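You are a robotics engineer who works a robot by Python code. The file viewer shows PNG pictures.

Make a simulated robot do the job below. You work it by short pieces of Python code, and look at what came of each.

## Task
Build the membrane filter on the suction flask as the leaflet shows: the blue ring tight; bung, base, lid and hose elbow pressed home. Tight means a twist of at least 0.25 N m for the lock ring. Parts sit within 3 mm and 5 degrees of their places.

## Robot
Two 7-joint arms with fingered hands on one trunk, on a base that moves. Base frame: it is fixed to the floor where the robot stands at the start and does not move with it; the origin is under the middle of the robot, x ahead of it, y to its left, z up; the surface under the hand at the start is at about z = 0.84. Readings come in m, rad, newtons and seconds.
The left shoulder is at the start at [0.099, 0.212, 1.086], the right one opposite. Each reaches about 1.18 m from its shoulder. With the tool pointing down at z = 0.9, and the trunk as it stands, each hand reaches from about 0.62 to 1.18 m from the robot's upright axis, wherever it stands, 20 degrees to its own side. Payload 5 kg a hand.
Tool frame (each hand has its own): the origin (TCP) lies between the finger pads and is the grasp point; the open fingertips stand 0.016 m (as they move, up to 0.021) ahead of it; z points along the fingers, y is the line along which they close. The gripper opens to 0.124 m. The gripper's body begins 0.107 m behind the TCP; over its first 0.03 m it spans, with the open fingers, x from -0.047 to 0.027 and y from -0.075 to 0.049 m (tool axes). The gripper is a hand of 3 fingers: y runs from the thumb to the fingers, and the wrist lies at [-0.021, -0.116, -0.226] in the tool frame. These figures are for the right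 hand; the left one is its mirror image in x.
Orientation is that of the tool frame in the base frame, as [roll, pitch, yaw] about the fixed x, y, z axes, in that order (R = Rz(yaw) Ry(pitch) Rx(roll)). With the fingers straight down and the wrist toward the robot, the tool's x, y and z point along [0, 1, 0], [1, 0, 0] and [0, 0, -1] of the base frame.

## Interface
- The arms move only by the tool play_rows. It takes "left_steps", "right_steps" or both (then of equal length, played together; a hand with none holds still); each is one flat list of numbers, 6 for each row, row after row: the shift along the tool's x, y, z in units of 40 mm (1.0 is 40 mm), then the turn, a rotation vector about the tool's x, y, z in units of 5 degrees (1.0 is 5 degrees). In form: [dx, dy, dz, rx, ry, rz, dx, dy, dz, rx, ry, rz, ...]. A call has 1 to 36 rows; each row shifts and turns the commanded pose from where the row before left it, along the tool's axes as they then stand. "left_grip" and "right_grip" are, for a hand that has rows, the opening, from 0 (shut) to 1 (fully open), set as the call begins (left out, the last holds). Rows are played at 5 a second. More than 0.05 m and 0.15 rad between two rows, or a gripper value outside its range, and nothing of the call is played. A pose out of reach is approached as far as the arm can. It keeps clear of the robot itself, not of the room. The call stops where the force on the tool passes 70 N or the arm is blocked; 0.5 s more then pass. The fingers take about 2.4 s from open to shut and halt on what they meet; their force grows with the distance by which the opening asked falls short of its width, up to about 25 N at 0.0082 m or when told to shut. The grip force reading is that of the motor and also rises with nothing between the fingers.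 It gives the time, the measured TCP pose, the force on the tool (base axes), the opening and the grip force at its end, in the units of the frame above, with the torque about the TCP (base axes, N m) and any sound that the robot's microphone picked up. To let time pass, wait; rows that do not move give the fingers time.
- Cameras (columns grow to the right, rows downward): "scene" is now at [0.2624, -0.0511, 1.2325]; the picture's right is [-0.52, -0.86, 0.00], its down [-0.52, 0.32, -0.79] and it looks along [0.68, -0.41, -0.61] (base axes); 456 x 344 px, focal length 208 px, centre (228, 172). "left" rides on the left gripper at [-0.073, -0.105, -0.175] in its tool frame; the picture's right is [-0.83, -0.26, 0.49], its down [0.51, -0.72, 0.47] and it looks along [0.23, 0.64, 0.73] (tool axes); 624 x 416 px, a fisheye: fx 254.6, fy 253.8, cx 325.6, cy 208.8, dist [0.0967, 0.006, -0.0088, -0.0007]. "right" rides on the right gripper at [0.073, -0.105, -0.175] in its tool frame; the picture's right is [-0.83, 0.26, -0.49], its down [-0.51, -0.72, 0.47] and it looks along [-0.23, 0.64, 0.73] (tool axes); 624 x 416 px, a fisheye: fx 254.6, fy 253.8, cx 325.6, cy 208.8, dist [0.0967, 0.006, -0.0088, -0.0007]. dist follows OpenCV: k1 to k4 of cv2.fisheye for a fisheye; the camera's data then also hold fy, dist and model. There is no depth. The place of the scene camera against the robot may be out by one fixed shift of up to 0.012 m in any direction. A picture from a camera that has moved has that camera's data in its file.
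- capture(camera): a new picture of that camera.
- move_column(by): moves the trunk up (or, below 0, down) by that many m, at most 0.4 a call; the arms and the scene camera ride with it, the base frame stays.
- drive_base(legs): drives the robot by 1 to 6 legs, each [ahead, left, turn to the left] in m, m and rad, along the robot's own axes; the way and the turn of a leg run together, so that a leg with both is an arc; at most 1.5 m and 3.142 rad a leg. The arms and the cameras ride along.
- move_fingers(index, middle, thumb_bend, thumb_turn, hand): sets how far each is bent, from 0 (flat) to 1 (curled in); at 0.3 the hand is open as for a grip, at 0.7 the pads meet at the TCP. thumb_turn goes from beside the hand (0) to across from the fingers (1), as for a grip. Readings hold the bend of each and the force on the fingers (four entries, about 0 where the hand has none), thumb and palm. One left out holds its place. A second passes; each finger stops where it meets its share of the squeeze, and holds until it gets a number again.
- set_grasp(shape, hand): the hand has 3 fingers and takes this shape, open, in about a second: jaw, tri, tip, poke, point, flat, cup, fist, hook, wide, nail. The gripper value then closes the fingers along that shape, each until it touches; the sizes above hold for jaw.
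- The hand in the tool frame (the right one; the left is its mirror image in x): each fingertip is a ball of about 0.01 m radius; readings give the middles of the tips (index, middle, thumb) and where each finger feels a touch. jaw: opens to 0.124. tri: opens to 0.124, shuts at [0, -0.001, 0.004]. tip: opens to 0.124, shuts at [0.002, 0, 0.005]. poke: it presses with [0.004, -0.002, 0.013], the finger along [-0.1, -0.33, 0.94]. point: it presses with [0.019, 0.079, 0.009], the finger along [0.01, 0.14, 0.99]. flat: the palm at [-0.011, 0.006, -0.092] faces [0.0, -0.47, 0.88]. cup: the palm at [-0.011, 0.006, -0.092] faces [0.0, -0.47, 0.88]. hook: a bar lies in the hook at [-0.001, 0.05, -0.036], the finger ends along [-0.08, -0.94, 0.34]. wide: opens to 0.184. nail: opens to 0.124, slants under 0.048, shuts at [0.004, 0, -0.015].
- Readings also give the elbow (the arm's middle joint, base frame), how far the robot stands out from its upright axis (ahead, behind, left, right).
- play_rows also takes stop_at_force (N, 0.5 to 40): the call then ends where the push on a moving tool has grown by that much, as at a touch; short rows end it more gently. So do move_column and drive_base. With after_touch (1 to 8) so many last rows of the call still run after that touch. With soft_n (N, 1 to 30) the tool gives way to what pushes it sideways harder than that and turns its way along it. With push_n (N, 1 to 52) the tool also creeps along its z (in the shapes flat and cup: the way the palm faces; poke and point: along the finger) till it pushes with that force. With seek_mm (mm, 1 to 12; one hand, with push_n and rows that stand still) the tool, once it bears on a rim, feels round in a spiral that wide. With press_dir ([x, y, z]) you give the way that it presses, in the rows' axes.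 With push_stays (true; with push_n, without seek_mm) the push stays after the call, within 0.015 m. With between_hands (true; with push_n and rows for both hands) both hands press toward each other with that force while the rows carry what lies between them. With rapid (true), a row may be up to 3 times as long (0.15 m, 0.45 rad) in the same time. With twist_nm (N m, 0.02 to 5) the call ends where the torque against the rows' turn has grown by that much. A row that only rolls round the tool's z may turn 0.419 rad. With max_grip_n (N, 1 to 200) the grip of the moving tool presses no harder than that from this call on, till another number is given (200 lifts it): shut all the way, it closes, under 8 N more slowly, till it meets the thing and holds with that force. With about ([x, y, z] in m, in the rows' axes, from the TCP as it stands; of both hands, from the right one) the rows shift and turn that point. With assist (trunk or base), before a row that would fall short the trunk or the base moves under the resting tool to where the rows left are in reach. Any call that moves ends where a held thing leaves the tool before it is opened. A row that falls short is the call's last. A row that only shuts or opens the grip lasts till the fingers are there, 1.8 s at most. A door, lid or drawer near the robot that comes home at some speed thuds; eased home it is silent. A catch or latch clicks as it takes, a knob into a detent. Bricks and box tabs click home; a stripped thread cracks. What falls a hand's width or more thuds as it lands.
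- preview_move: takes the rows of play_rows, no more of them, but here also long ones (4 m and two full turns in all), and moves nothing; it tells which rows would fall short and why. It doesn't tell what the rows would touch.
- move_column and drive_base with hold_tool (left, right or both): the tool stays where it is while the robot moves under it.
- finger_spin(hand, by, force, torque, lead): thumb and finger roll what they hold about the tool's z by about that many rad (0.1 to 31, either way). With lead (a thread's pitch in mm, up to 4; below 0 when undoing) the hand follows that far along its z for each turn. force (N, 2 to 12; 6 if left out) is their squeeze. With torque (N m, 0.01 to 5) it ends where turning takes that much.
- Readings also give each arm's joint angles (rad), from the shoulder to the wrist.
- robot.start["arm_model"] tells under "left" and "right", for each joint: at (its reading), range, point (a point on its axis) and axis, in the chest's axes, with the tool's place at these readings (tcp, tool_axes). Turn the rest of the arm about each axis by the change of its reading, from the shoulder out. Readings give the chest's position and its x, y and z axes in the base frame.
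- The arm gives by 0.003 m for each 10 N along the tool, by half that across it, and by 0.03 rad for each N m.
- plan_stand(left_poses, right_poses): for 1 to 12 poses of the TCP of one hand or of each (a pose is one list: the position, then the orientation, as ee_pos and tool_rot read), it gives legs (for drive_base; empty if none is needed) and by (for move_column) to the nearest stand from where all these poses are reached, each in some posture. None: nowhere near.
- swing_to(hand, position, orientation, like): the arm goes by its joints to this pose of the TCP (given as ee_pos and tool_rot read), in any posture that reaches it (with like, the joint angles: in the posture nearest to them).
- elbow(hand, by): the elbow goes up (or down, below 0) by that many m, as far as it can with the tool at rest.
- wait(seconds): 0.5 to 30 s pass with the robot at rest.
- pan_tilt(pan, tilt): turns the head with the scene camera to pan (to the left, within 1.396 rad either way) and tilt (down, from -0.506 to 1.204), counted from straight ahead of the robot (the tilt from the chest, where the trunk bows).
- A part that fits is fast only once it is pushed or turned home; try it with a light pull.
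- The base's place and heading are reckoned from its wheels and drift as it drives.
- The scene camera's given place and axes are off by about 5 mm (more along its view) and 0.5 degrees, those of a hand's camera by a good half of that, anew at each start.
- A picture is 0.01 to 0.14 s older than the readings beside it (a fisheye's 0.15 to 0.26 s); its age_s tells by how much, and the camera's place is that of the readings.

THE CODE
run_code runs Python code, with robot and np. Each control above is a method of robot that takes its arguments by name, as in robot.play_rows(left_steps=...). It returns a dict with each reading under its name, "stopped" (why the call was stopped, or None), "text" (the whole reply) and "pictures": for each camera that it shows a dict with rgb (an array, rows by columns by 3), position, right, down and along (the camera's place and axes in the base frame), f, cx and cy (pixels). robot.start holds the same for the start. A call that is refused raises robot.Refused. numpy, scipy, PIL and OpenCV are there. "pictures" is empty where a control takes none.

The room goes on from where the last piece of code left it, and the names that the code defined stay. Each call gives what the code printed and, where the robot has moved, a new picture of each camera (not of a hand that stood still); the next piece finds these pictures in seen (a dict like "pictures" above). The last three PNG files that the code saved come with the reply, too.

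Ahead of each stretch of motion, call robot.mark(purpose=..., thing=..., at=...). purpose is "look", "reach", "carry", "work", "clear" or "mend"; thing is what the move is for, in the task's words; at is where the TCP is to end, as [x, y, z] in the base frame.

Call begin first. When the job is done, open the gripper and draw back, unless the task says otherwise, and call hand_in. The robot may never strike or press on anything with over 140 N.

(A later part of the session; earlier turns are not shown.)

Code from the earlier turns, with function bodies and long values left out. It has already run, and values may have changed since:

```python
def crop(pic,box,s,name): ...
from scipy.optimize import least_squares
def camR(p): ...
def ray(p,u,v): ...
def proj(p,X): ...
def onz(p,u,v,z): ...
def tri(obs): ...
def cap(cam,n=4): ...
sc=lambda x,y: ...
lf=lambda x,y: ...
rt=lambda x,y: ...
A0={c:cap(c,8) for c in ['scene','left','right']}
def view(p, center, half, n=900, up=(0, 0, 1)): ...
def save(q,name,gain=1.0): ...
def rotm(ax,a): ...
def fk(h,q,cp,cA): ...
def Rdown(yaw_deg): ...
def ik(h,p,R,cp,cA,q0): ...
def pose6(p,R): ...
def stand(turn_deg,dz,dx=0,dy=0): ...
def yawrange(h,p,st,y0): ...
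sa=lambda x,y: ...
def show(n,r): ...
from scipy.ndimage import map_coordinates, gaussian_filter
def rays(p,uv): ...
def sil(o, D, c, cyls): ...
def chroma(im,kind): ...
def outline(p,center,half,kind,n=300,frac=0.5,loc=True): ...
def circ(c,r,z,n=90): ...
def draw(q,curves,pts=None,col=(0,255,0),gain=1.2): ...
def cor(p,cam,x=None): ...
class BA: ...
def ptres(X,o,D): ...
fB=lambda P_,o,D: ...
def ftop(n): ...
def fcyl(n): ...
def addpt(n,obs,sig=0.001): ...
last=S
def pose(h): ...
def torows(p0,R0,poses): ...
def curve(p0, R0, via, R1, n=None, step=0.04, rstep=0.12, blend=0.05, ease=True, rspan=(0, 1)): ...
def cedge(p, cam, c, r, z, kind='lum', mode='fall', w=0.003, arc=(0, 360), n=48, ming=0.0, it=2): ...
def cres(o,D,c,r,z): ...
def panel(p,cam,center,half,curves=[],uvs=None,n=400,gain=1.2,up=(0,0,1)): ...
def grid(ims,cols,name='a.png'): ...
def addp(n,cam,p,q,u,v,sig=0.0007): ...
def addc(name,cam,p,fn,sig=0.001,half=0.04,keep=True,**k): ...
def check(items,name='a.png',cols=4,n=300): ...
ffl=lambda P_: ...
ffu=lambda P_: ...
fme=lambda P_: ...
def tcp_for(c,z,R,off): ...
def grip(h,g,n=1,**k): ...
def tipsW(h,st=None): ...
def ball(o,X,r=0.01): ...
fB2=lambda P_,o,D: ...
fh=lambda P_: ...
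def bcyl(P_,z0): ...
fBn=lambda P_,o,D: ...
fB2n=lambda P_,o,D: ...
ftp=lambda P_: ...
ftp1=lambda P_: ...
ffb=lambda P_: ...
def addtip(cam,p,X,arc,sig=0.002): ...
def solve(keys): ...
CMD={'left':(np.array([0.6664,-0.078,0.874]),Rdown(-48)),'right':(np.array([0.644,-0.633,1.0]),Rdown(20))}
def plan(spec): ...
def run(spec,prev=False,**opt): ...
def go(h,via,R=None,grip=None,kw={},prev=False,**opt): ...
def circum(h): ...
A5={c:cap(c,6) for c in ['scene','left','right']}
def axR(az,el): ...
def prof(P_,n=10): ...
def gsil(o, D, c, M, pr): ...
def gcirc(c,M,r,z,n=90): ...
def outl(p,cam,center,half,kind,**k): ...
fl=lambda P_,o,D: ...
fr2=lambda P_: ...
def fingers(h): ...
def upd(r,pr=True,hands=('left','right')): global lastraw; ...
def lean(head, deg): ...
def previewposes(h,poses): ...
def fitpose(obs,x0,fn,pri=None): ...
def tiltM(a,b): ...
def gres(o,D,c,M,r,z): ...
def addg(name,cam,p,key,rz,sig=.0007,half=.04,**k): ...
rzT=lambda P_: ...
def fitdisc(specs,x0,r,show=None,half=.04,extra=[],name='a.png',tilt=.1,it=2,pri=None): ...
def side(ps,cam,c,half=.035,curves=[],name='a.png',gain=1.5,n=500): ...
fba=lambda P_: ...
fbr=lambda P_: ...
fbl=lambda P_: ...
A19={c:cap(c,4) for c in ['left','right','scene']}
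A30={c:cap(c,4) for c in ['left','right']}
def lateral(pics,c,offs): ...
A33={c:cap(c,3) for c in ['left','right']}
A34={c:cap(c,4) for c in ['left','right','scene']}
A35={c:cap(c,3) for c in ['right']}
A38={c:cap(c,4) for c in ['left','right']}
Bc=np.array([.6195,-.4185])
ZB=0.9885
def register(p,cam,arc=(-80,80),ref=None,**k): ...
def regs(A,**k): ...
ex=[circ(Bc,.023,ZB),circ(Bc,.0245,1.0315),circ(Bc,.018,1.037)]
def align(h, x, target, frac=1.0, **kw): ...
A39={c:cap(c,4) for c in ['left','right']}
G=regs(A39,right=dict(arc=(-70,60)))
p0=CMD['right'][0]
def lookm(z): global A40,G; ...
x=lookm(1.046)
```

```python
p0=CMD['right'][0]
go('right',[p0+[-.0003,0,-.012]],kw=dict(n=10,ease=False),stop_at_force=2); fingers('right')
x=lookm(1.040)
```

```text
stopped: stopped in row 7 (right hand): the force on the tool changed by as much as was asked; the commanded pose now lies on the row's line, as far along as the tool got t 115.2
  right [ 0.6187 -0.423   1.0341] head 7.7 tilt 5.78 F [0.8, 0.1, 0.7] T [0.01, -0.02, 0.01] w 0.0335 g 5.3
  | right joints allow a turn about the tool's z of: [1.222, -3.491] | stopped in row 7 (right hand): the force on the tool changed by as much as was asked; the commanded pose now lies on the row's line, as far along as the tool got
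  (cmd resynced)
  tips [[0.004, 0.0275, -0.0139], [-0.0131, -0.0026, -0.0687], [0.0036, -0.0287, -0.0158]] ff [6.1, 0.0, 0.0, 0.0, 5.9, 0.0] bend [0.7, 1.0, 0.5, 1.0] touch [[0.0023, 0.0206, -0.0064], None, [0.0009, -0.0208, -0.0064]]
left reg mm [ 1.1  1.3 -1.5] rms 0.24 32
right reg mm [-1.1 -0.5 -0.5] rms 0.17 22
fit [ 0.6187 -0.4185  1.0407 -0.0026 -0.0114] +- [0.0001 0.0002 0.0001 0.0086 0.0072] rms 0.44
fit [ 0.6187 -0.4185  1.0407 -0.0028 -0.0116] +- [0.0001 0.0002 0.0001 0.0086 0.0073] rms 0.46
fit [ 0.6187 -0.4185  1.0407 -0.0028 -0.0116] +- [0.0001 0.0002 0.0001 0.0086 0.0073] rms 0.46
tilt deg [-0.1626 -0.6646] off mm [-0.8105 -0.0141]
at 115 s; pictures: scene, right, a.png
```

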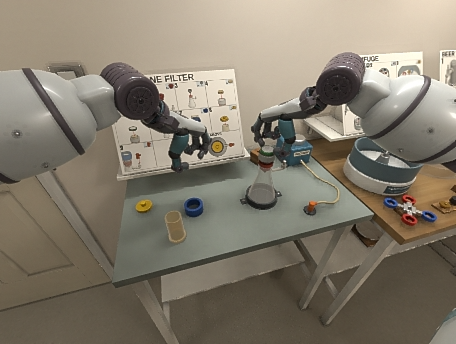

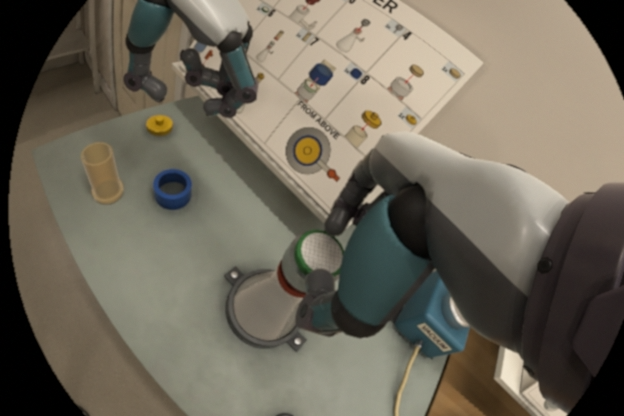

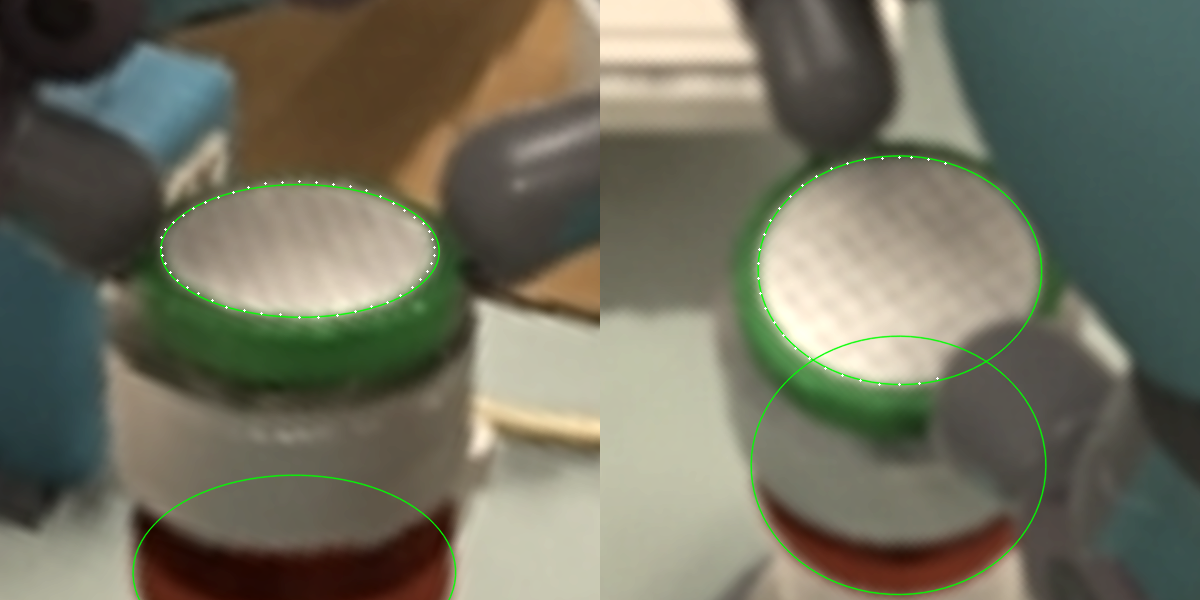

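```python
robot.mark(purpose='clear',thing='membrane',at=[0.64,-0.63,1.05])
grip('right',0.046/0.124,1)
x=lookm(1.040)
robot.mark(purpose='reach',thing='funnel',at=[0.623,-0.111,0.91])
r=upd(robot.set_grasp(shape='jaw',hand='left'),hands=('left',)); fingers('left')
```

```text
stopped: None t 116.4
  right [ 0.6203 -0.4229  1.0341] head 7.7 tilt 5.78 F [-0.1, -0.4, 0.3] T [-0.01, 0.01, -0.01] w 0.046 g 0.1
  | right joints allow a turn about the tool's z of: [1.222, -3.491]
  tips [[0.0032, 0.033, -0.0153], [-0.013, -0.0057, -0.0568], [0.0021, -0.034, -0.0155]] ff [0.1, 0.0, 0.0, 0.1, 0.1, 0.0] bend [0.65, 0.93, 0.45, 1.0] touch None
left reg mm [ 1.   1.2 -1.4] rms 0.21 32
right reg mm [-1.  -0.1 -0.6] rms 0.22 22
fit [ 0.6194 -0.419   1.0405  0.0159 -0.013 ] +- [0.0001 0.0002 0.0001 0.0083 0.0071] rms 0.46
fit [ 0.6194 -0.419   1.0405  0.0156 -0.0129] +- [0.0001 0.0002 0.0001 0.0084 0.0071] rms 0.47
fit [ 0.6194 -0.419   1.0405  0.0156 -0.0129] +- [0.0001 0.0002 0.0001 0.0084 0.0071] rms 0.47
tilt deg [ 0.8916 -0.7404] off mm [-0.1228 -0.4605]
stopped: None t 117.3
  left [ 0.6918 -0.2111  1.0198] head -65.0 tilt 0.18 F [0.6, 1.0, -1.0] T [0.03, 0.01, -0.03] w 0.117 g 0.1
  tips [[-0.008, 0.0706, 0.0044], [0.0157, 0.0681, 0.0052], [-0.0004, -0.0694, 0.0023]] ff [0.0, 0.1, 0.0, 0.0, 0.0, 0.0] bend [0.3, 0.32, 0.33, 0.98] touch None
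at 118 s; pictures: scene, right, left, a.png
```

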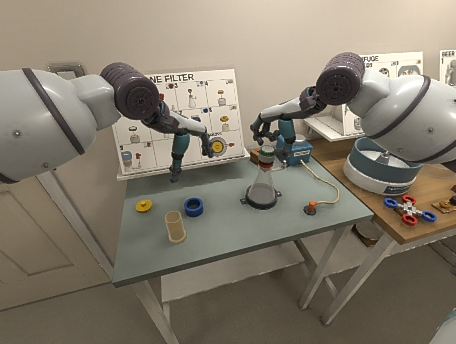

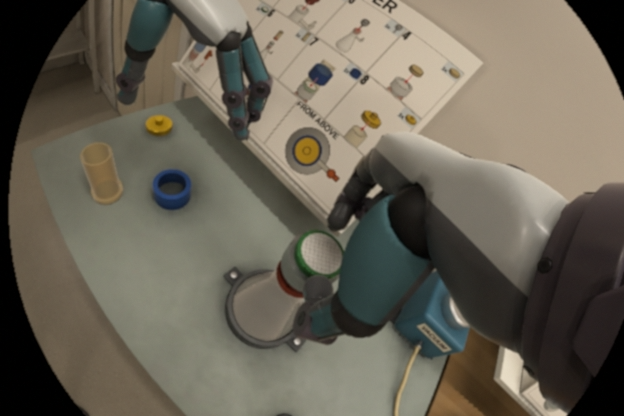

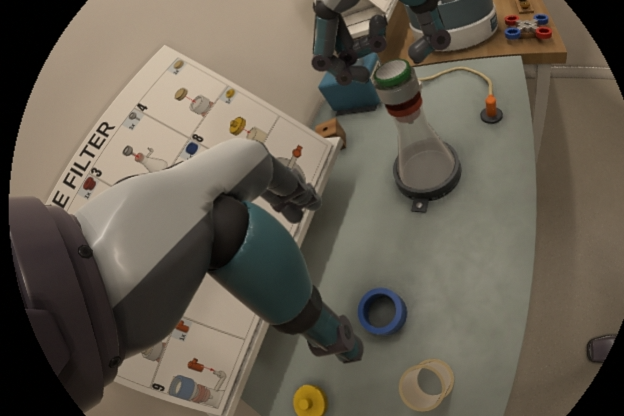

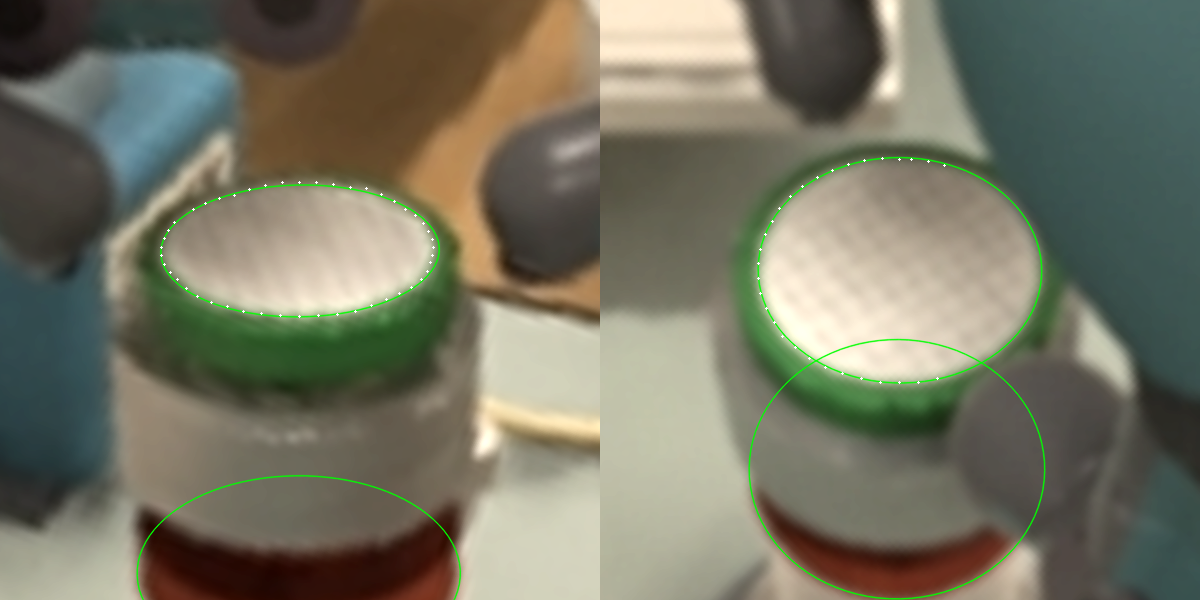

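```python
A41={c:cap(c,4) for c in ['left','right']}
nip=np.array([.603,-.481,.987])
cv=[circ(nip,.004,.987),circ(nip,.009,.968),circ(nip,.009,.958),np.array([np.r_[Bc,.96],np.r_[nip[:2],.96]])]
ims=[]
for p,c in [(A34['right'],'right'),(A30['left'],'left'),(A19['right'],'right'),(A33['right'],'right'),(A5['left'],'left'),(A0['scene'],'scene')]: ims.append(panel(p,c,nip+[.006,.022,-.02],.045,cv,n=450,gain=1.1))
grid(ims,3)
Rh=lean(-15,-75); print(Rh); dr=np.r_[nip[:2]-Bc,0]; print(np.linalg.norm(dr),np.degrees(np.arctan2(dr[1],dr[0]))); dr/=np.linalg.norm(dr)
tp=np.r_[Bc,0.975]+dr*0.11; p0=CMD['right'][0]; CMD['left']=pose('left')
tf=tcp_for((.6235,-.111),0.948,Rdown(-60),(0.003,0))
spec={'left':dict(via=[tf+[.01,-.015,.05],tf],R=Rdown(-60),grip=0.066/0.124,kw=dict(step=.03,blend=.03)),
 'right':dict(via=[p0+[0,0,.03],np.r_[Bc,1.06]+dr*.11,tp],R=Rh,kw=dict(step=.025,blend=.04,rspan=(.15,1)))}
run(spec,prev=True)
```

```text
[[ 0.067   0.9659  0.25  ]
 [ 0.25   -0.2588  0.933 ]
 [ 0.9659  0.     -0.2588]]
0.0646413180558689 -104.78867761416524
15 rows: every row is in reach
left fingertips at the last pose, as now bent (base frame): [[0.65, -0.178, 0.944], [0.67, -0.166, 0.943], [0.584, -0.049, 0.946]]
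right fingertips at the last pose, as now bent (base frame): [[0.621, -0.548, 0.982], [0.574, -0.581, 0.977], [0.556, -0.532, 0.981]]
at 118 s; pictures: scene, a.png
```

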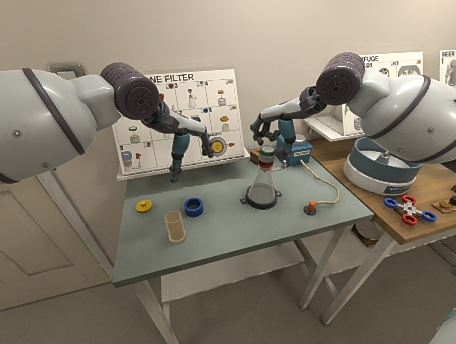

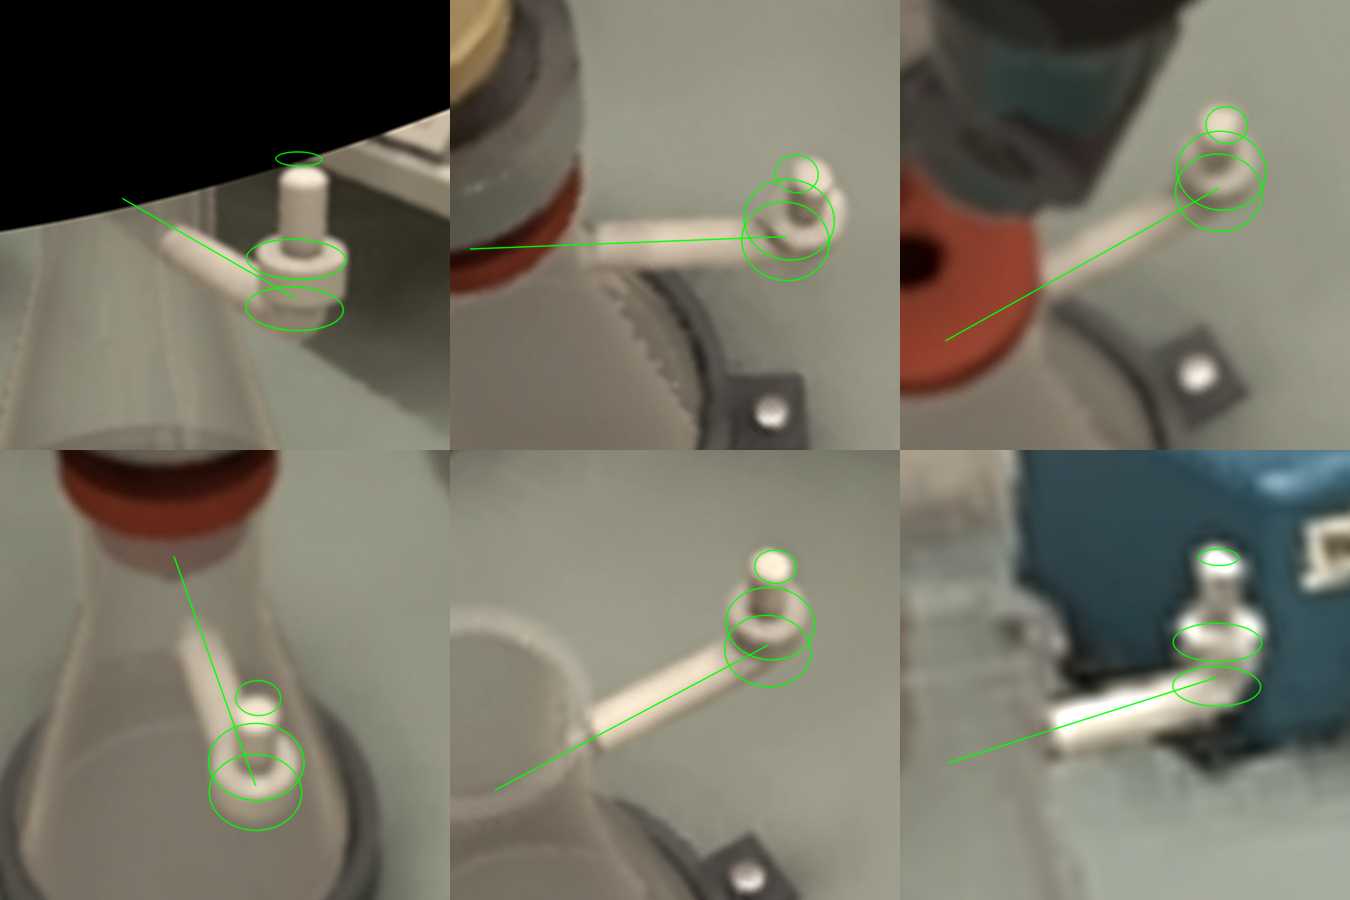

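```python
ps=cor(A34['scene'],'scene'); print(onz(ps,356,150,0.97),onz(ps,346,172,0.86),onz(cor(A0['scene'],'scene'),371,128,0.97),onz(cor(A0['scene'],'scene'),362,150,0.85))
robot.mark(purpose='reach',thing='funnel (left hand); flask side arm (right hand)',at=tf.tolist())
run(spec); fingers('left'); print(last['right_elbow'],last['right_joint angles'])
A42={c:cap(c,4) for c in ['left','right','scene']}
xf=fitdisc([(A42['left'],'left',dict(kind='tan',w=.004,arc=[(60,230)])),(A35['right'],'right',dict(kind='tan',w=.004,arc=(0,1),sig=1))][:1],[.6235,-.111,.925,0,0],.0222,tilt=.001,pri=lambda x:[(x[2]-.925)/.0005],half=.05,extra=[ball(A42['left']['position'],x,.009) for x in tipsW('left')]+[circ((.6235,-.111),.025,.8404)],name='b.png')
grid([panel(A42['right'],'right',np.r_[Bc,1.02],.07,ex,n=800,gain=1.2)],1)
```

```text
[ 0.5356 -0.7645  0.97  ] [ 0.5436 -0.7798  0.86  ] [ 0.5192 -0.6874  0.97  ] [ 0.5524 -0.7765  0.85  ]
stopped: None t 121.0
  left [ 0.6221 -0.1111  0.949 ] head -59.8 tilt 0.11 F [0.1, -0.9, -0.4] T [0.0, 0.02, 0.0] w 0.0659 g 0.2
  right [ 0.5927 -0.5252  0.9757] head -15.2 tilt 74.89 F [1.0, -0.1, 0.1] T [0.03, -0.01, -0.01] w 0.0461 g 0.1
  | left joints allow a turn about the tool's z of: [3.316, -2.443] | right joints allow a turn about the tool's z of: [2.793, -2.269]
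  err mm [1.2 1.4 1. ]
  err mm [ 1.3 -0.3  0.7]
  tips [[-0.0089, 0.0435, 0.0044], [0.0156, 0.0425, 0.0046], [0.0002, -0.0429, 0.0033]] ff [0.0, 0.0, 0.0, 0.1, 0.1, 0.1] bend [0.49, 0.49, 0.51, 1.0] touch None
[0.0717, -0.5137, 0.8291] [0.431, 0.632, 0.712, 1.787, 1.763, -1.274, 0.447]
fit [ 0.6235 -0.1129  0.9249  0.      0.    ] +- [0.0004 0.0003 0.0005 0.001  0.001 ] rms 0.49
fit [ 0.6235 -0.1129  0.9249  0.      0.    ] +- [0.0004 0.0003 0.0005 0.001  0.001 ] rms 0.48
tilt deg [0.0023 0.0024] off mm [  4.0474 305.5722]
at 121 s; pictures: scene, right, left, b.png, a.png
```

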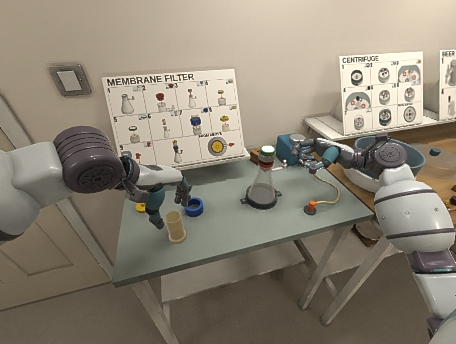

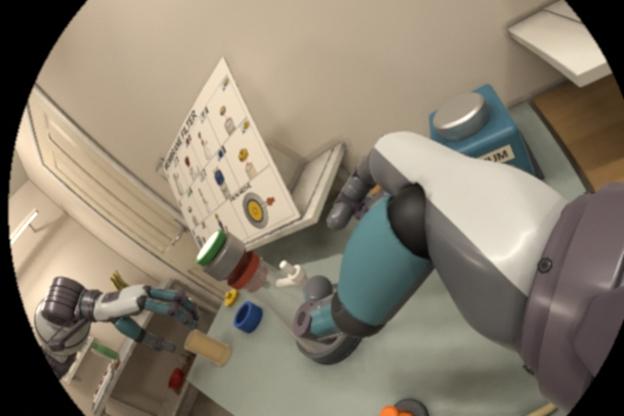

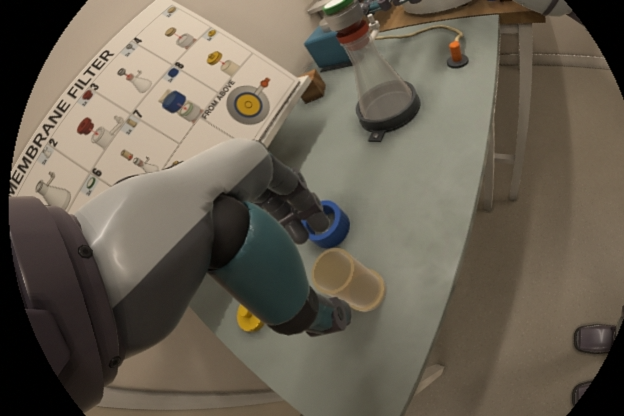

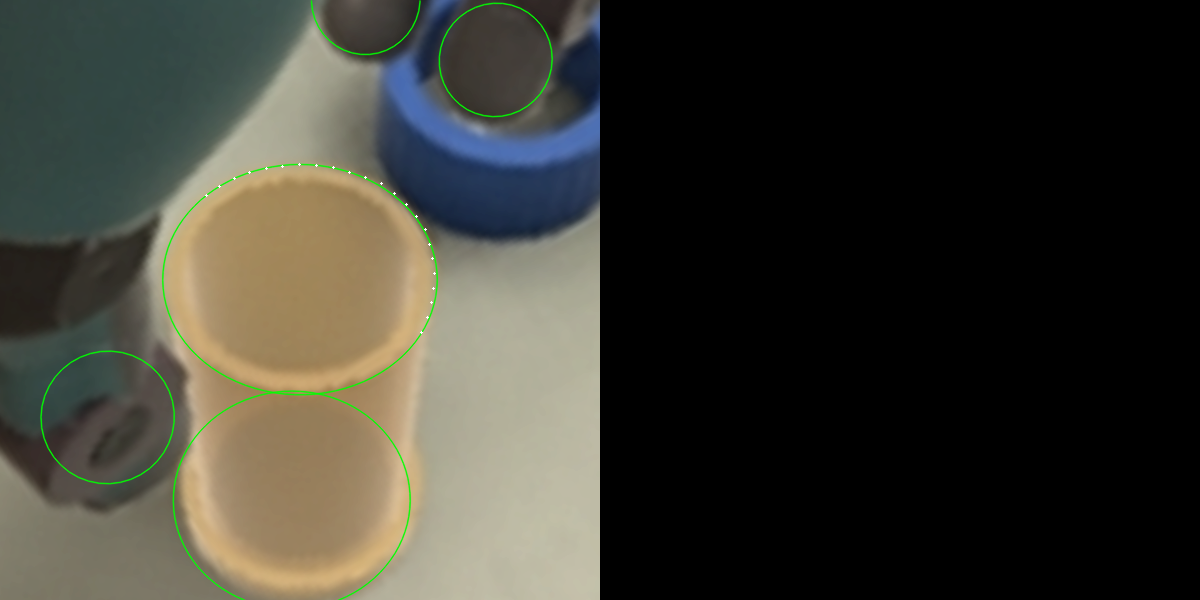

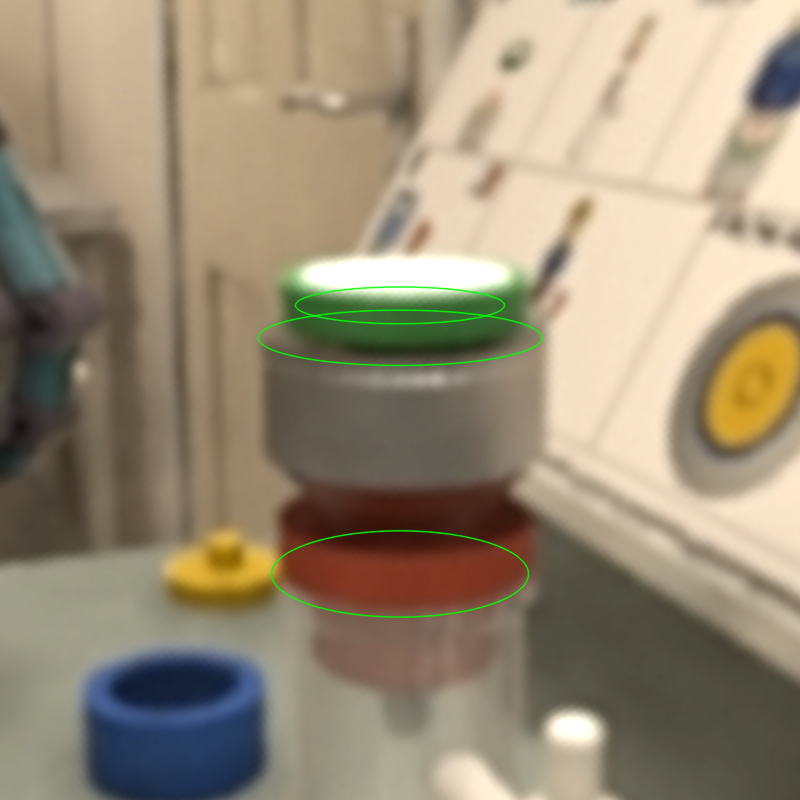

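```python
def intool(h,X): p,R=pose(h); return (np.array(X[:3])-p)@R
p0,R0=CMD['left']; e=intool('left',xf); print(e); d=R0[:,0]*(e[0]-.0035)+R0[:,1]*(e[1]+.001)
go('left',[p0+d+[0,0,-.012],np.r_[(p0+d)[:2],0.909]],kw=dict(step=.012,blend=.005))
A43=cap('left',4)
xf=fitdisc([(A43,'left',dict(kind='tan',w=.003,arc=[(45,115)])),(A43,'left',dict(kind='tan',w=.0025,mode='rise',r=.0187,arc=[(-20,170)]))],[.6235,-.1129,.925,0,0],.0222,tilt=.001,pri=lambda x:[(x[2]-.925)/.0005],half=.05,extra=[ball(A43['position'],x,.009) for x in tipsW('left')])
print(intool('left',xf))
```

```text
[0.0003 0.0023 0.0241]
stopped: None t 122.6
  left [ 0.6202 -0.1163  0.9084] head -59.8 tilt 0.11 F [-0.2, 0.8, -0.1] T [-0.04, 0.03, 0.0] w 0.0659 g 0.0
  | left joints allow a turn about the tool's z of: [3.491, -2.443]
  err mm [ 0.4  0.7 -0.6]
fit [ 0.6232 -0.1124  0.9249  0.     -0.0001] +- [0.0004 0.0003 0.0005 0.001  0.001 ] rms 0.89
fit [ 0.6232 -0.1124  0.9249  0.     -0.0001] +- [0.0004 0.0003 0.0005 0.001  0.001 ] rms 0.91
tilt deg [ 0.0019 -0.0045] off mm [  3.6972 306.0966]
[ 0.0046 -0.0019 -0.0165]
at 123 s; pictures: scene, left, a.png
```

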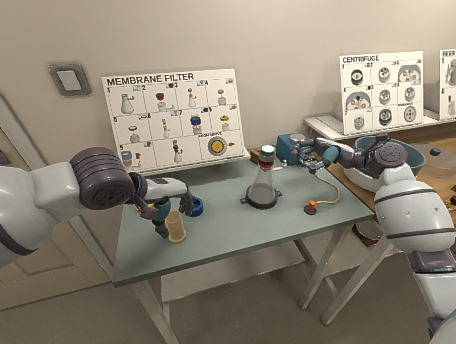

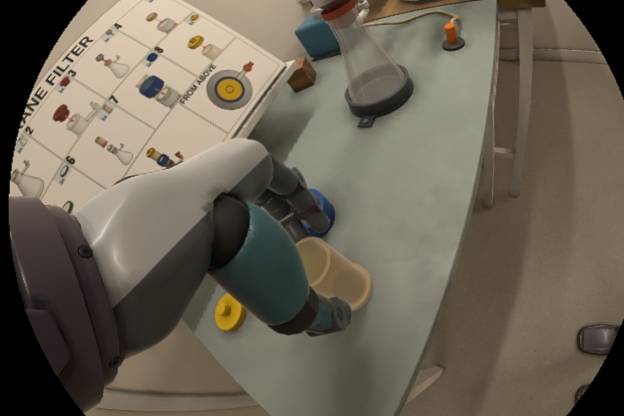

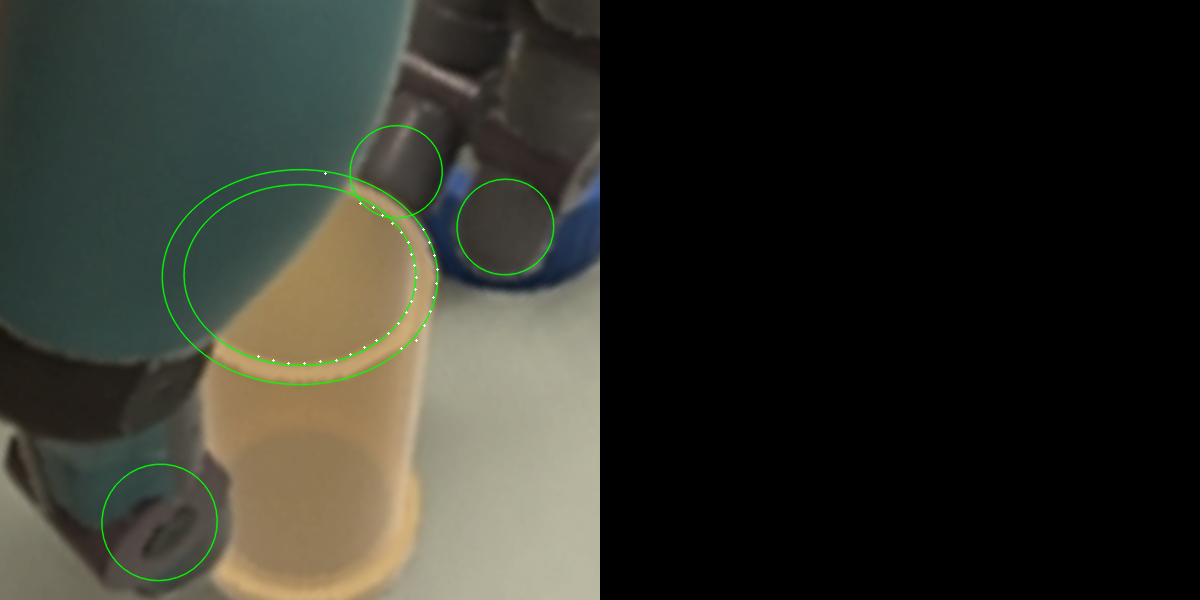

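```python
grip('left',0.033/0.124,3,max_grip_n=10); print(circum('left'))
ff=last['left_finger forces']
if ff[0]>1 and ff[1]>1 and ff[4]>4 and last['left_gripper_width']>0.033:
    Rl=Rdown(-66); t=tcp_for(Bc,1.0405+0.068+0.014,Rl,(0.0044,-0.0017))
    robot.mark(purpose='carry',thing='funnel',at=t.tolist())
    p0=CMD['left'][0]
    go('left',[p0+[0,0,.12],(0.62,-0.27,1.135),t+[0,.02,.01],t],Rl,kw=dict(step=.028,blend=.07)); fingers('left')
    A44={c:cap(c,4) for c in ['left','right','scene']}
    grid([panel(A44[c],c,np.r_[Bc,1.06],.08,[],n=700,gain=1.2) for c in ['left','right']],2)
```

```text
stopped: None t 124.1
  left [ 0.6202 -0.1163  0.9085] head -59.8 tilt 0.11 F [0.3, 0.6, -0.1] T [0.01, 0.01, -0.02] w 0.0362 g 6.9
  | left joints allow a turn about the tool's z of: [3.491, -2.443]
  tips [[-0.0085, 0.0248, 0.0053], [0.0161, 0.0279, 0.0046], [0.0, -0.0299, 0.0028]] ff [3.1, 3.5, 0.1, 0.0, 6.5, 0.1] bend [0.6, 0.58, 0.58, 1.0] touch [[-0.0039, 0.0192, 0.0046], [0.014, 0.0198, 0.0051], [0.0013, -0.0207, 0.0027]]
(array([ 0.0072, -0.0008]), np.float64(0.03001265831014037))
stopped: None t 128.2
  left [ 0.6202 -0.4206  1.1232] head -65.7 tilt 0.18 F [-1.2, 0.3, -0.5] T [0.0, 0.05, -0.01] w 0.0343 g 4.2
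  | left joints allow a turn about the tool's z of: [1.396, -1.571]
  (cmd resynced)
  tips [[-0.0087, 0.0249, 0.0057], [0.015, 0.0279, 0.005], [0.0006, -0.0304, 0.0038]] ff [2.1, 3.5, 0.0, 0.0, 5.1, 0.0] bend [0.6, 0.58, 0.58, 1.0] touch [[-0.004, 0.0176, 0.0051], [0.014, 0.0199, 0.0054], [0.0025, -0.0224, 0.0042]]
at 128 s; pictures: scene, left, a.png
```

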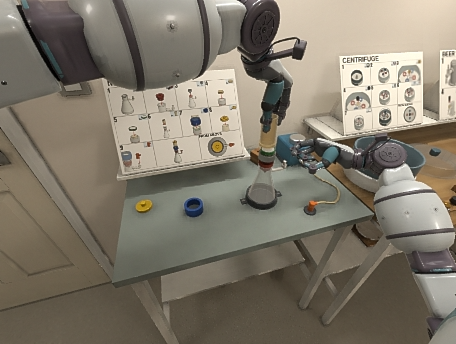

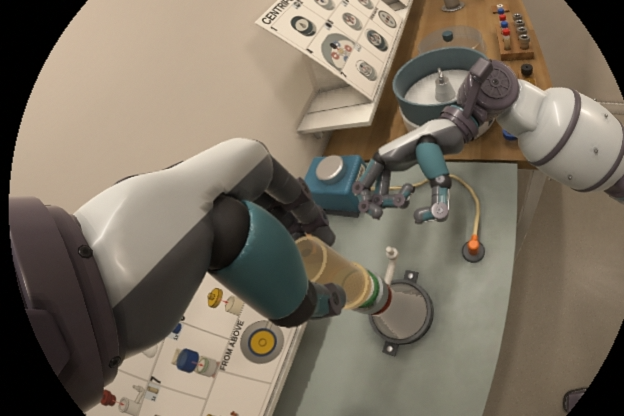

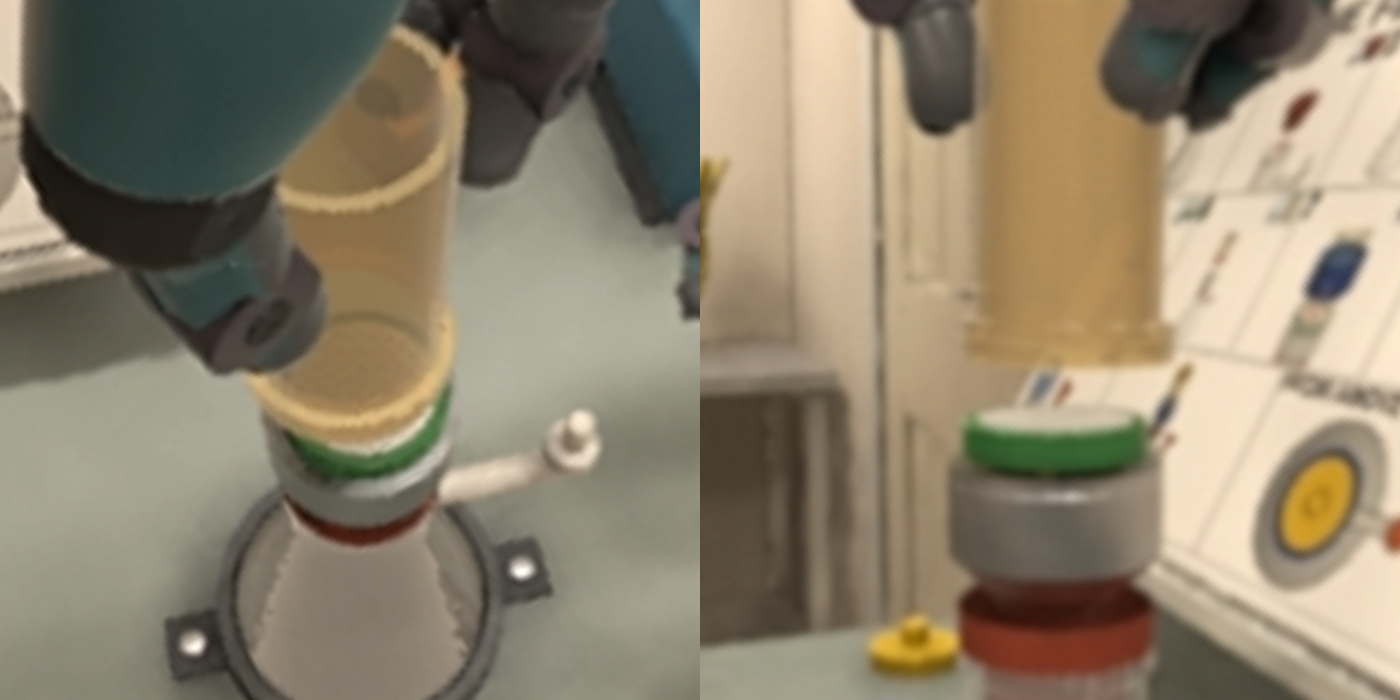

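```python
def sedge(p,cam,c,M,r,zs,kind,mode='fall',w=.004,sides=(-1,1)):
    pc=cor(p,cam); m=chroma(p['rgb'],kind) if isinstance(kind,str) else kind; uvs=[]
    for z in zs:
        X0=c+M[:,2]*z; e=np.cross(X0-pc['position'],M[:,2]); e/=np.linalg.norm(e)
        for sd in sides:
            s=np.linspace(-w,w,41); uv=np.array([proj(pc,X0+M[:,2]*k+sd*e*(r+s)[:,None]) for k in (-.001,0,.001)])
            pr=np.mean([map_coordinates(m,u[:,::-1].T,order=3,mode='nearest',prefilter=False) for u in uv],0)
            g=-np.gradient(pr) if mode=='fall' else np.gradient(pr); i=g.argmax()
            if i<2 or i>38: continue
            lo=hi=i
            while lo>0 and g[lo-1]>.7*g[i]: lo-=1
            while hi<40 and g[hi+1]>.7*g[i]: hi+=1
            ww=g[lo:hi+1]-.7*g[i]; uvs.append(proj(pc,X0+sd*e*(r+ww@s[lo:hi+1]/ww.sum())))
    return np.array(uvs)
def lres(o,D,c,M,r):
    n=np.cross(D,M[:,2]); n/=np.linalg.norm(n,axis=1)[:,None]; return np.abs(n@(c-o))-r
def fitpart(specs,x0,half=.06,extra=[],name='a.png',tilt=.1,it=3,pri=None,dzv=0,gain=1.2):
    # specs: (pic,cam,'c',r,dz,opts) circle edge or (pic,cam,'s',r,zs,opts) side lines
    x=np.array(x0,float)
    for _ in range(it):
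        obs=[]; M=tiltM(*x[3:5])
        for p,cam,ty,r,dz,k in specs:
            k=dict(k); sg=k.pop('sig',.0005)
            if ty=='c': c=x[:3]+M[:,2]*dz; uv=cedge(p,cam,c[:2],r,c[2],**k)
            else: uv=sedge(p,cam,x[:3],M,r,dz,**k)
            if len(uv): obs.append((p,cam,uv,sg,ty,r,dz))
        def f(x):
            M=tiltM(*x[3:5]); out=[x[3:5]/tilt,[] if pri is None else pri(x)]
            for p,cam,uv,sg,ty,r,dz in obs:
                pc=cor(p,cam); D=rays(pc,uv); out.append((gres(pc['position'],D,x[:3],M,r,dz) if ty=='c' else lres(pc['position'],D,x[:3],M,r))/sg)
            return np.concatenate(out)
        s=least_squares(f,x,loss='soft_l1',x_scale=.001); x=s.x
    M=tiltM(*x[3:5]); ims=[]; done=[]
    for p,cam,*_ in obs:
        if any(p is d for d in done): continue
        done.append(p); ims.append(panel(p,cam,x[:3]+[0,0,dzv],half,[gcirc(x[:3],M,o[5],z) for o in obs if o[0] is p for z in ([o[6]] if o[4]=='c' else [o[6][0],o[6][-1]])]+extra,np.vstack([o[2] for o in obs if o[0] is p]),n=700,gain=gain))
    grid(ims,2,name); print('x',x[:3],'tilt deg',np.degrees(x[3:5]).round(1),'off mm',((x[:2]-Bc)*1e3).round(1),'sd',(np.sqrt(np.diag(np.linalg.pinv(s.jac.T@s.jac)))*1e3).round(1),'rms',np.sqrt(np.mean(s.fun**2)).round(2)); return x
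def lookf(x0):
    global A45,G
    A45={c:cap(c,4) for c in ['left','right']}
    G=regs(A45,left=dict(arc=(-60,60)),right=dict(arc=(-90,91)))
    return fitpart([(G['left'],'left','c',.0222,.0845,dict(kind='tan',w=.003,arc=[(50,115)])),(G['left'],'left','c',.0187,.0845,dict(kind='tan',w=.0025,mode='rise',arc=[(-15,160)])),
      (G['left'],'left','c',.0242,0,dict(kind='tan',w=.004,arc=[(-60,100)])),
      (G['right'],'right','s',.0213,np.linspace(.014,.05,10),dict(kind='tan')),(G['right'],'right','s',.024,np.linspace(.002,.006,4),dict(kind='tan'))],x0,extra=[circ(Bc,.023,ZB),circ(Bc,.021,1.0405)],dzv=.015,half=.08)
x=lookf([Bc[0]+.003,Bc[1],1.055,0,0])
```

```text
left reg mm [1.4 2.3 0. ] rms 0.42 24
right reg mm [-1.9  0.1 -3. ] rms 0.54 37
x [ 0.6237 -0.4174  1.0539] tilt deg [2.1 0.2] off mm [4.2 1.1] sd [0.2 0.2 0.4 3.4 3.8] rms 0.99
at 128 s; pictures: a.png
```

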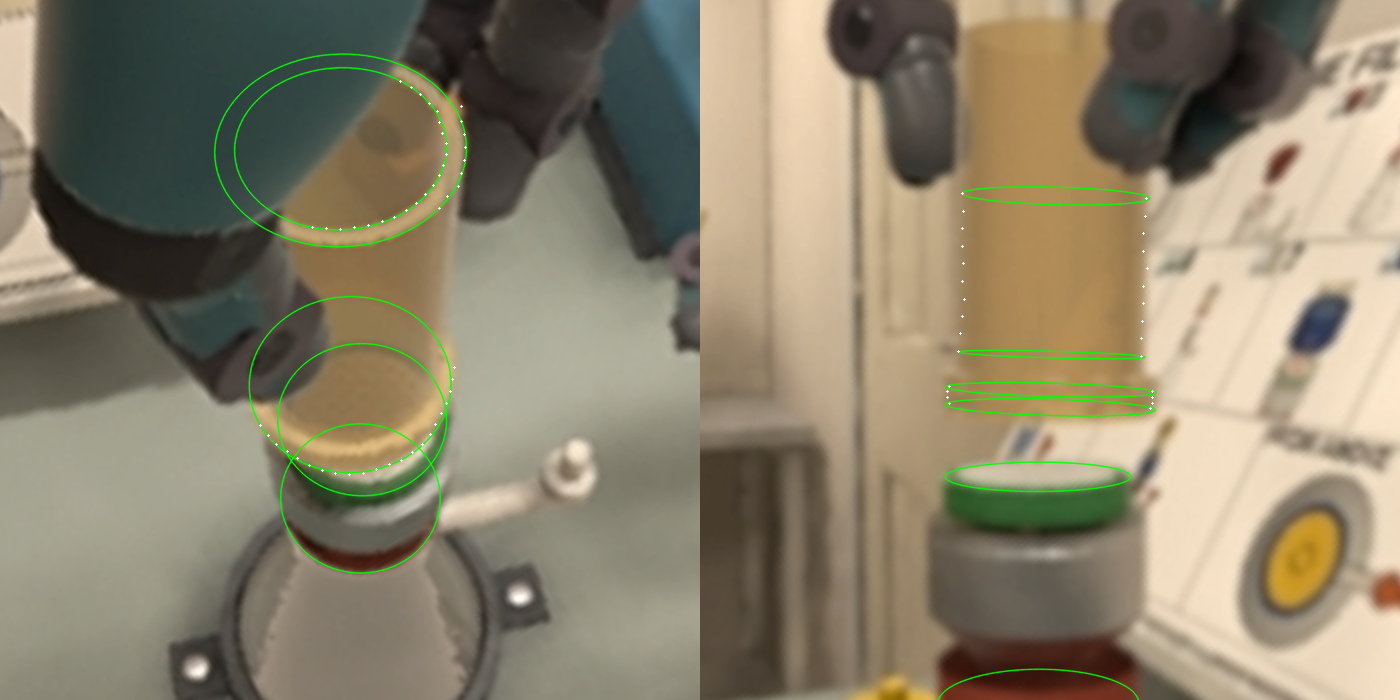

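```python
align('left',x,np.r_[Bc+[-.0003,.0002],1.046],kw=dict(n=3)); fingers('left')
x=lookf([*Bc,1.046,0,0])
```

```text
stopped: None t 129.4
  left [ 0.6103 -0.4221  1.1137] head -65.8 tilt 1.96 F [0.6, 1.0, -1.3] T [0.0, 0.03, 0.02] w 0.035 g 6.5
  | left joints allow a turn about the tool's z of: [1.396, -1.571]
  err mm [-2.9 -0.3 -1.4]
  tips [[-0.0077, 0.0245, 0.0047], [0.015, 0.0279, 0.005], [0.0, -0.0292, 0.0034]] ff [2.5, 3.3, 0.0, 0.0, 5.1, 0.0] bend [0.6, 0.58, 0.58, 1.0] touch [[-0.0042, 0.019, 0.0052], [0.0133, 0.0198, 0.0052], [0.0021, -0.0209, 0.0033]]
left reg mm [1.1 1.6 0.1] rms 0.24 24
right reg mm [-1.4  0.1 -2.2] rms 0.56 37
x [ 0.6167 -0.4191  1.0451] tilt deg [0.2 0.4] off mm [-2.8 -0.6] sd [0.2 0.2 0.4 3.4 3.7] rms 1.06
at 129 s; pictures: scene, left, a.png
```

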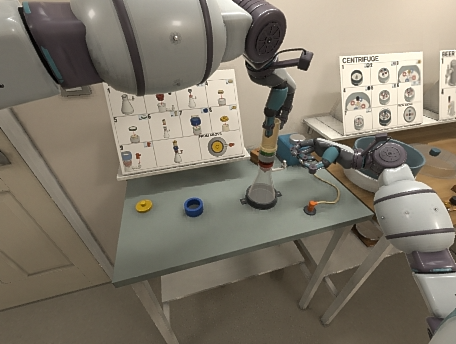

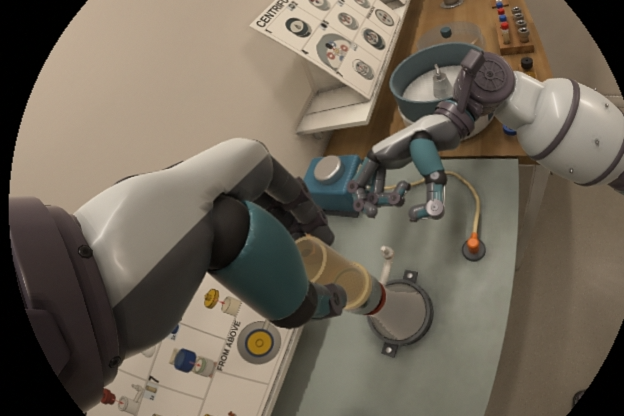

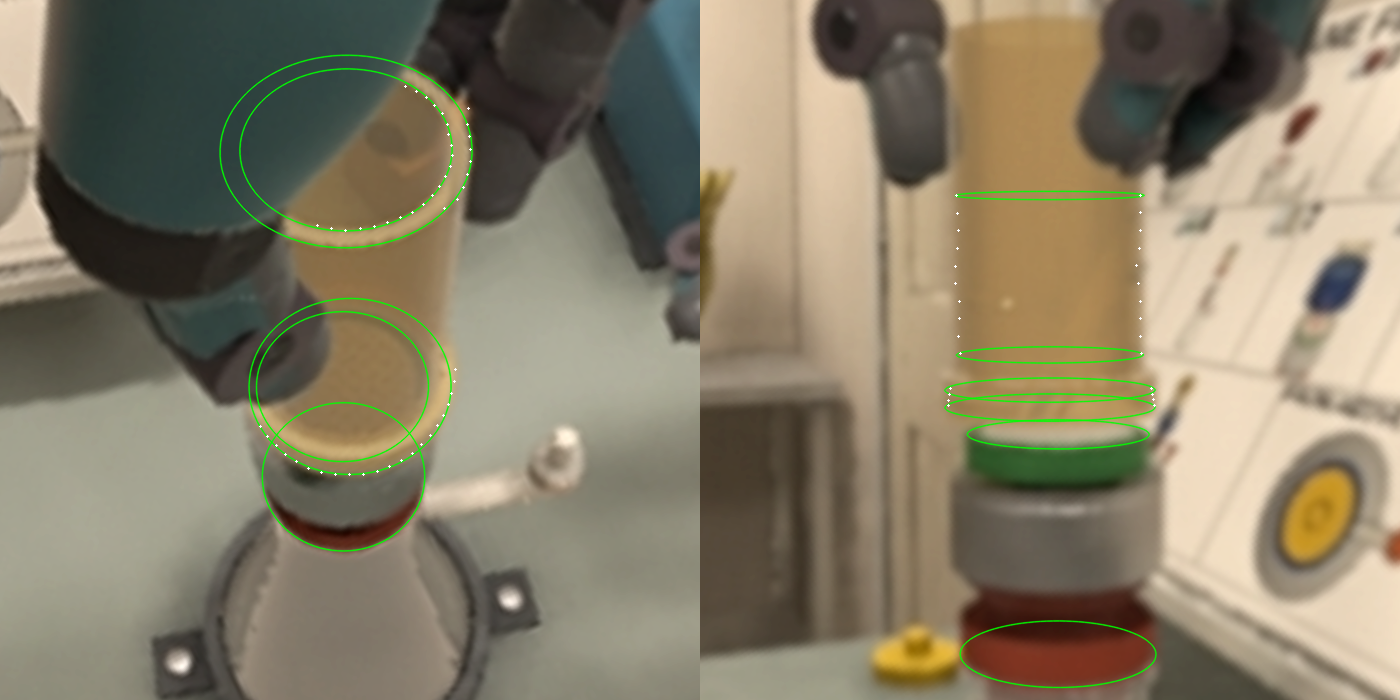

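```python
p0=CMD['left'][0]
go('left',[p0+[.0019,.0006,-.0012]],kw=dict(n=2))
x=lookf([*Bc,1.044,0,0])
```

```text
stopped: None t 130.3
  left [ 0.6122 -0.4208  1.1134] head -65.7 tilt 1.97 F [-0.1, 0.0, -0.5] T [-0.03, -0.02, 0.01] w 0.0348 g 5.5
  | left joints allow a turn about the tool's z of: [1.396, -1.571]
  err mm [-2.9  0.4 -0.5]
left reg mm [ 1.1  2.7 -0.1] rms 0.2 24
right reg mm [-1.3  0.  -2.1] rms 0.6 37
x [ 0.6186 -0.4181  1.0435] tilt deg [0.2 0.4] off mm [-0.9  0.4] sd [0.2 0.2 0.4 3.3 3.6] rms 1.11
at 130 s; pictures: scene, a.png
```

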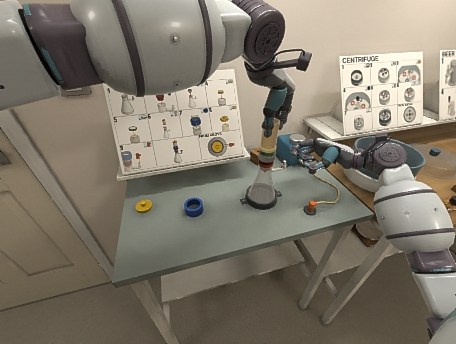

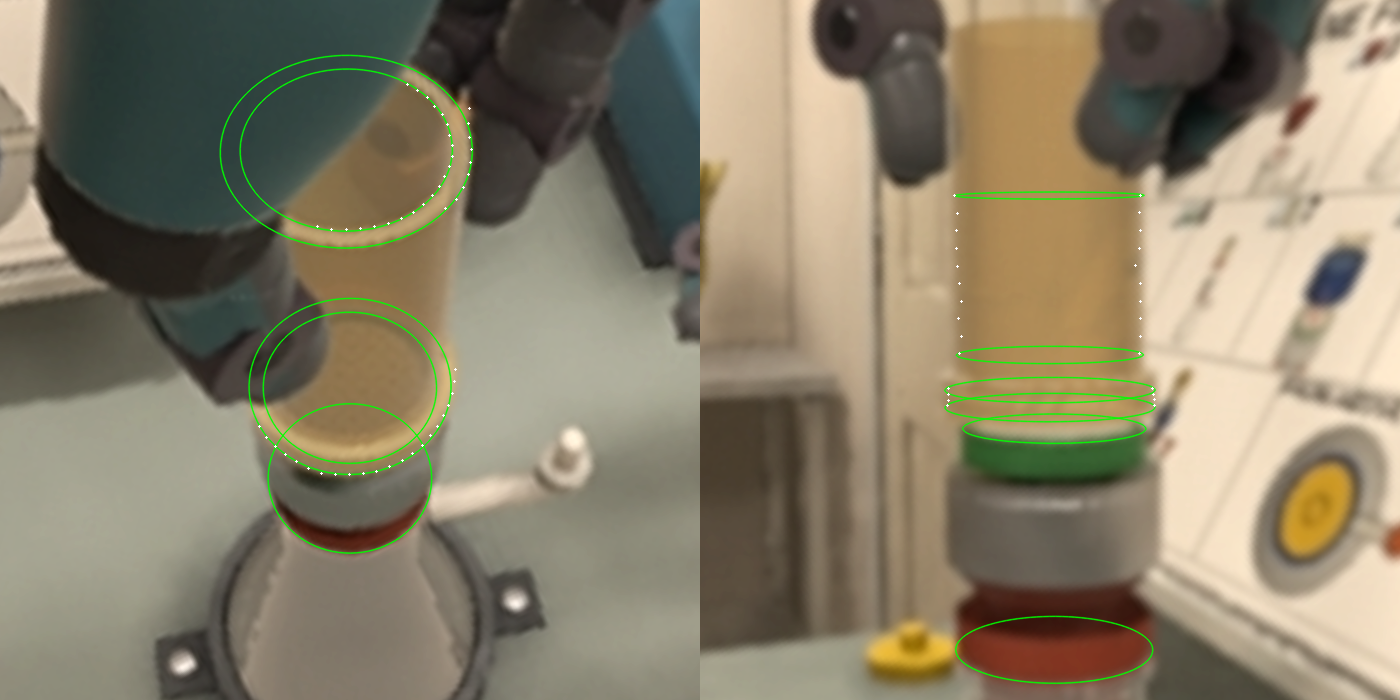

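```python
p0=CMD['left'][0]
go('left',[p0+[.0005,-.0002,-.001],p0+[.0005,-.0002,-.016]],kw=dict(n=14,ease=False,blend=.0005),stop_at_force=2.5); fingers('left')
x=lookf([*Bc,1.0435+pose('left')[0][2]-1.1134,0,0])
```

```text
stopped: stopped in row 10 (left hand): the force on the tool changed by as much as was asked; the commanded pose now lies on the row's line, as far along as the tool got t 132.8
  left [ 0.6122 -0.4215  1.1049] head -65.8 tilt 1.95 F [-0.8, 0.4, 0.2] T [0.01, 0.01, -0.01] w 0.0359 g 6.0
  | left joints allow a turn about the tool's z of: [1.396, -1.571] | stopped in row 10 (left hand): the force on the tool changed by as much as was asked; the commanded pose now lies on the row's line, as far along as the tool got
  (cmd resynced)
  tips [[-0.0074, 0.0249, 0.0046], [0.0164, 0.0278, 0.005], [0.0003, -0.0305, 0.0034]] ff [2.1, 3.6, 0.0, 0.0, 5.3, 0.0] bend [0.61, 0.58, 0.58, 1.0] touch [[-0.0044, 0.0177, 0.0052], [0.0139, 0.0198, 0.0054], [0.0019, -0.0221, 0.0037]]
left reg mm [0.9 1.4 0.1] rms 0.19 24
right reg mm [-1.3 -0.1 -2.4] rms 0.61 37
x [ 0.6191 -0.4178  1.0353] tilt deg [0.5 0. ] off mm [-0.4  0.7] sd [0.2 0.2 0.4 3.3 3.8] rms 1.22
at 133 s; pictures: scene, left, a.png
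```

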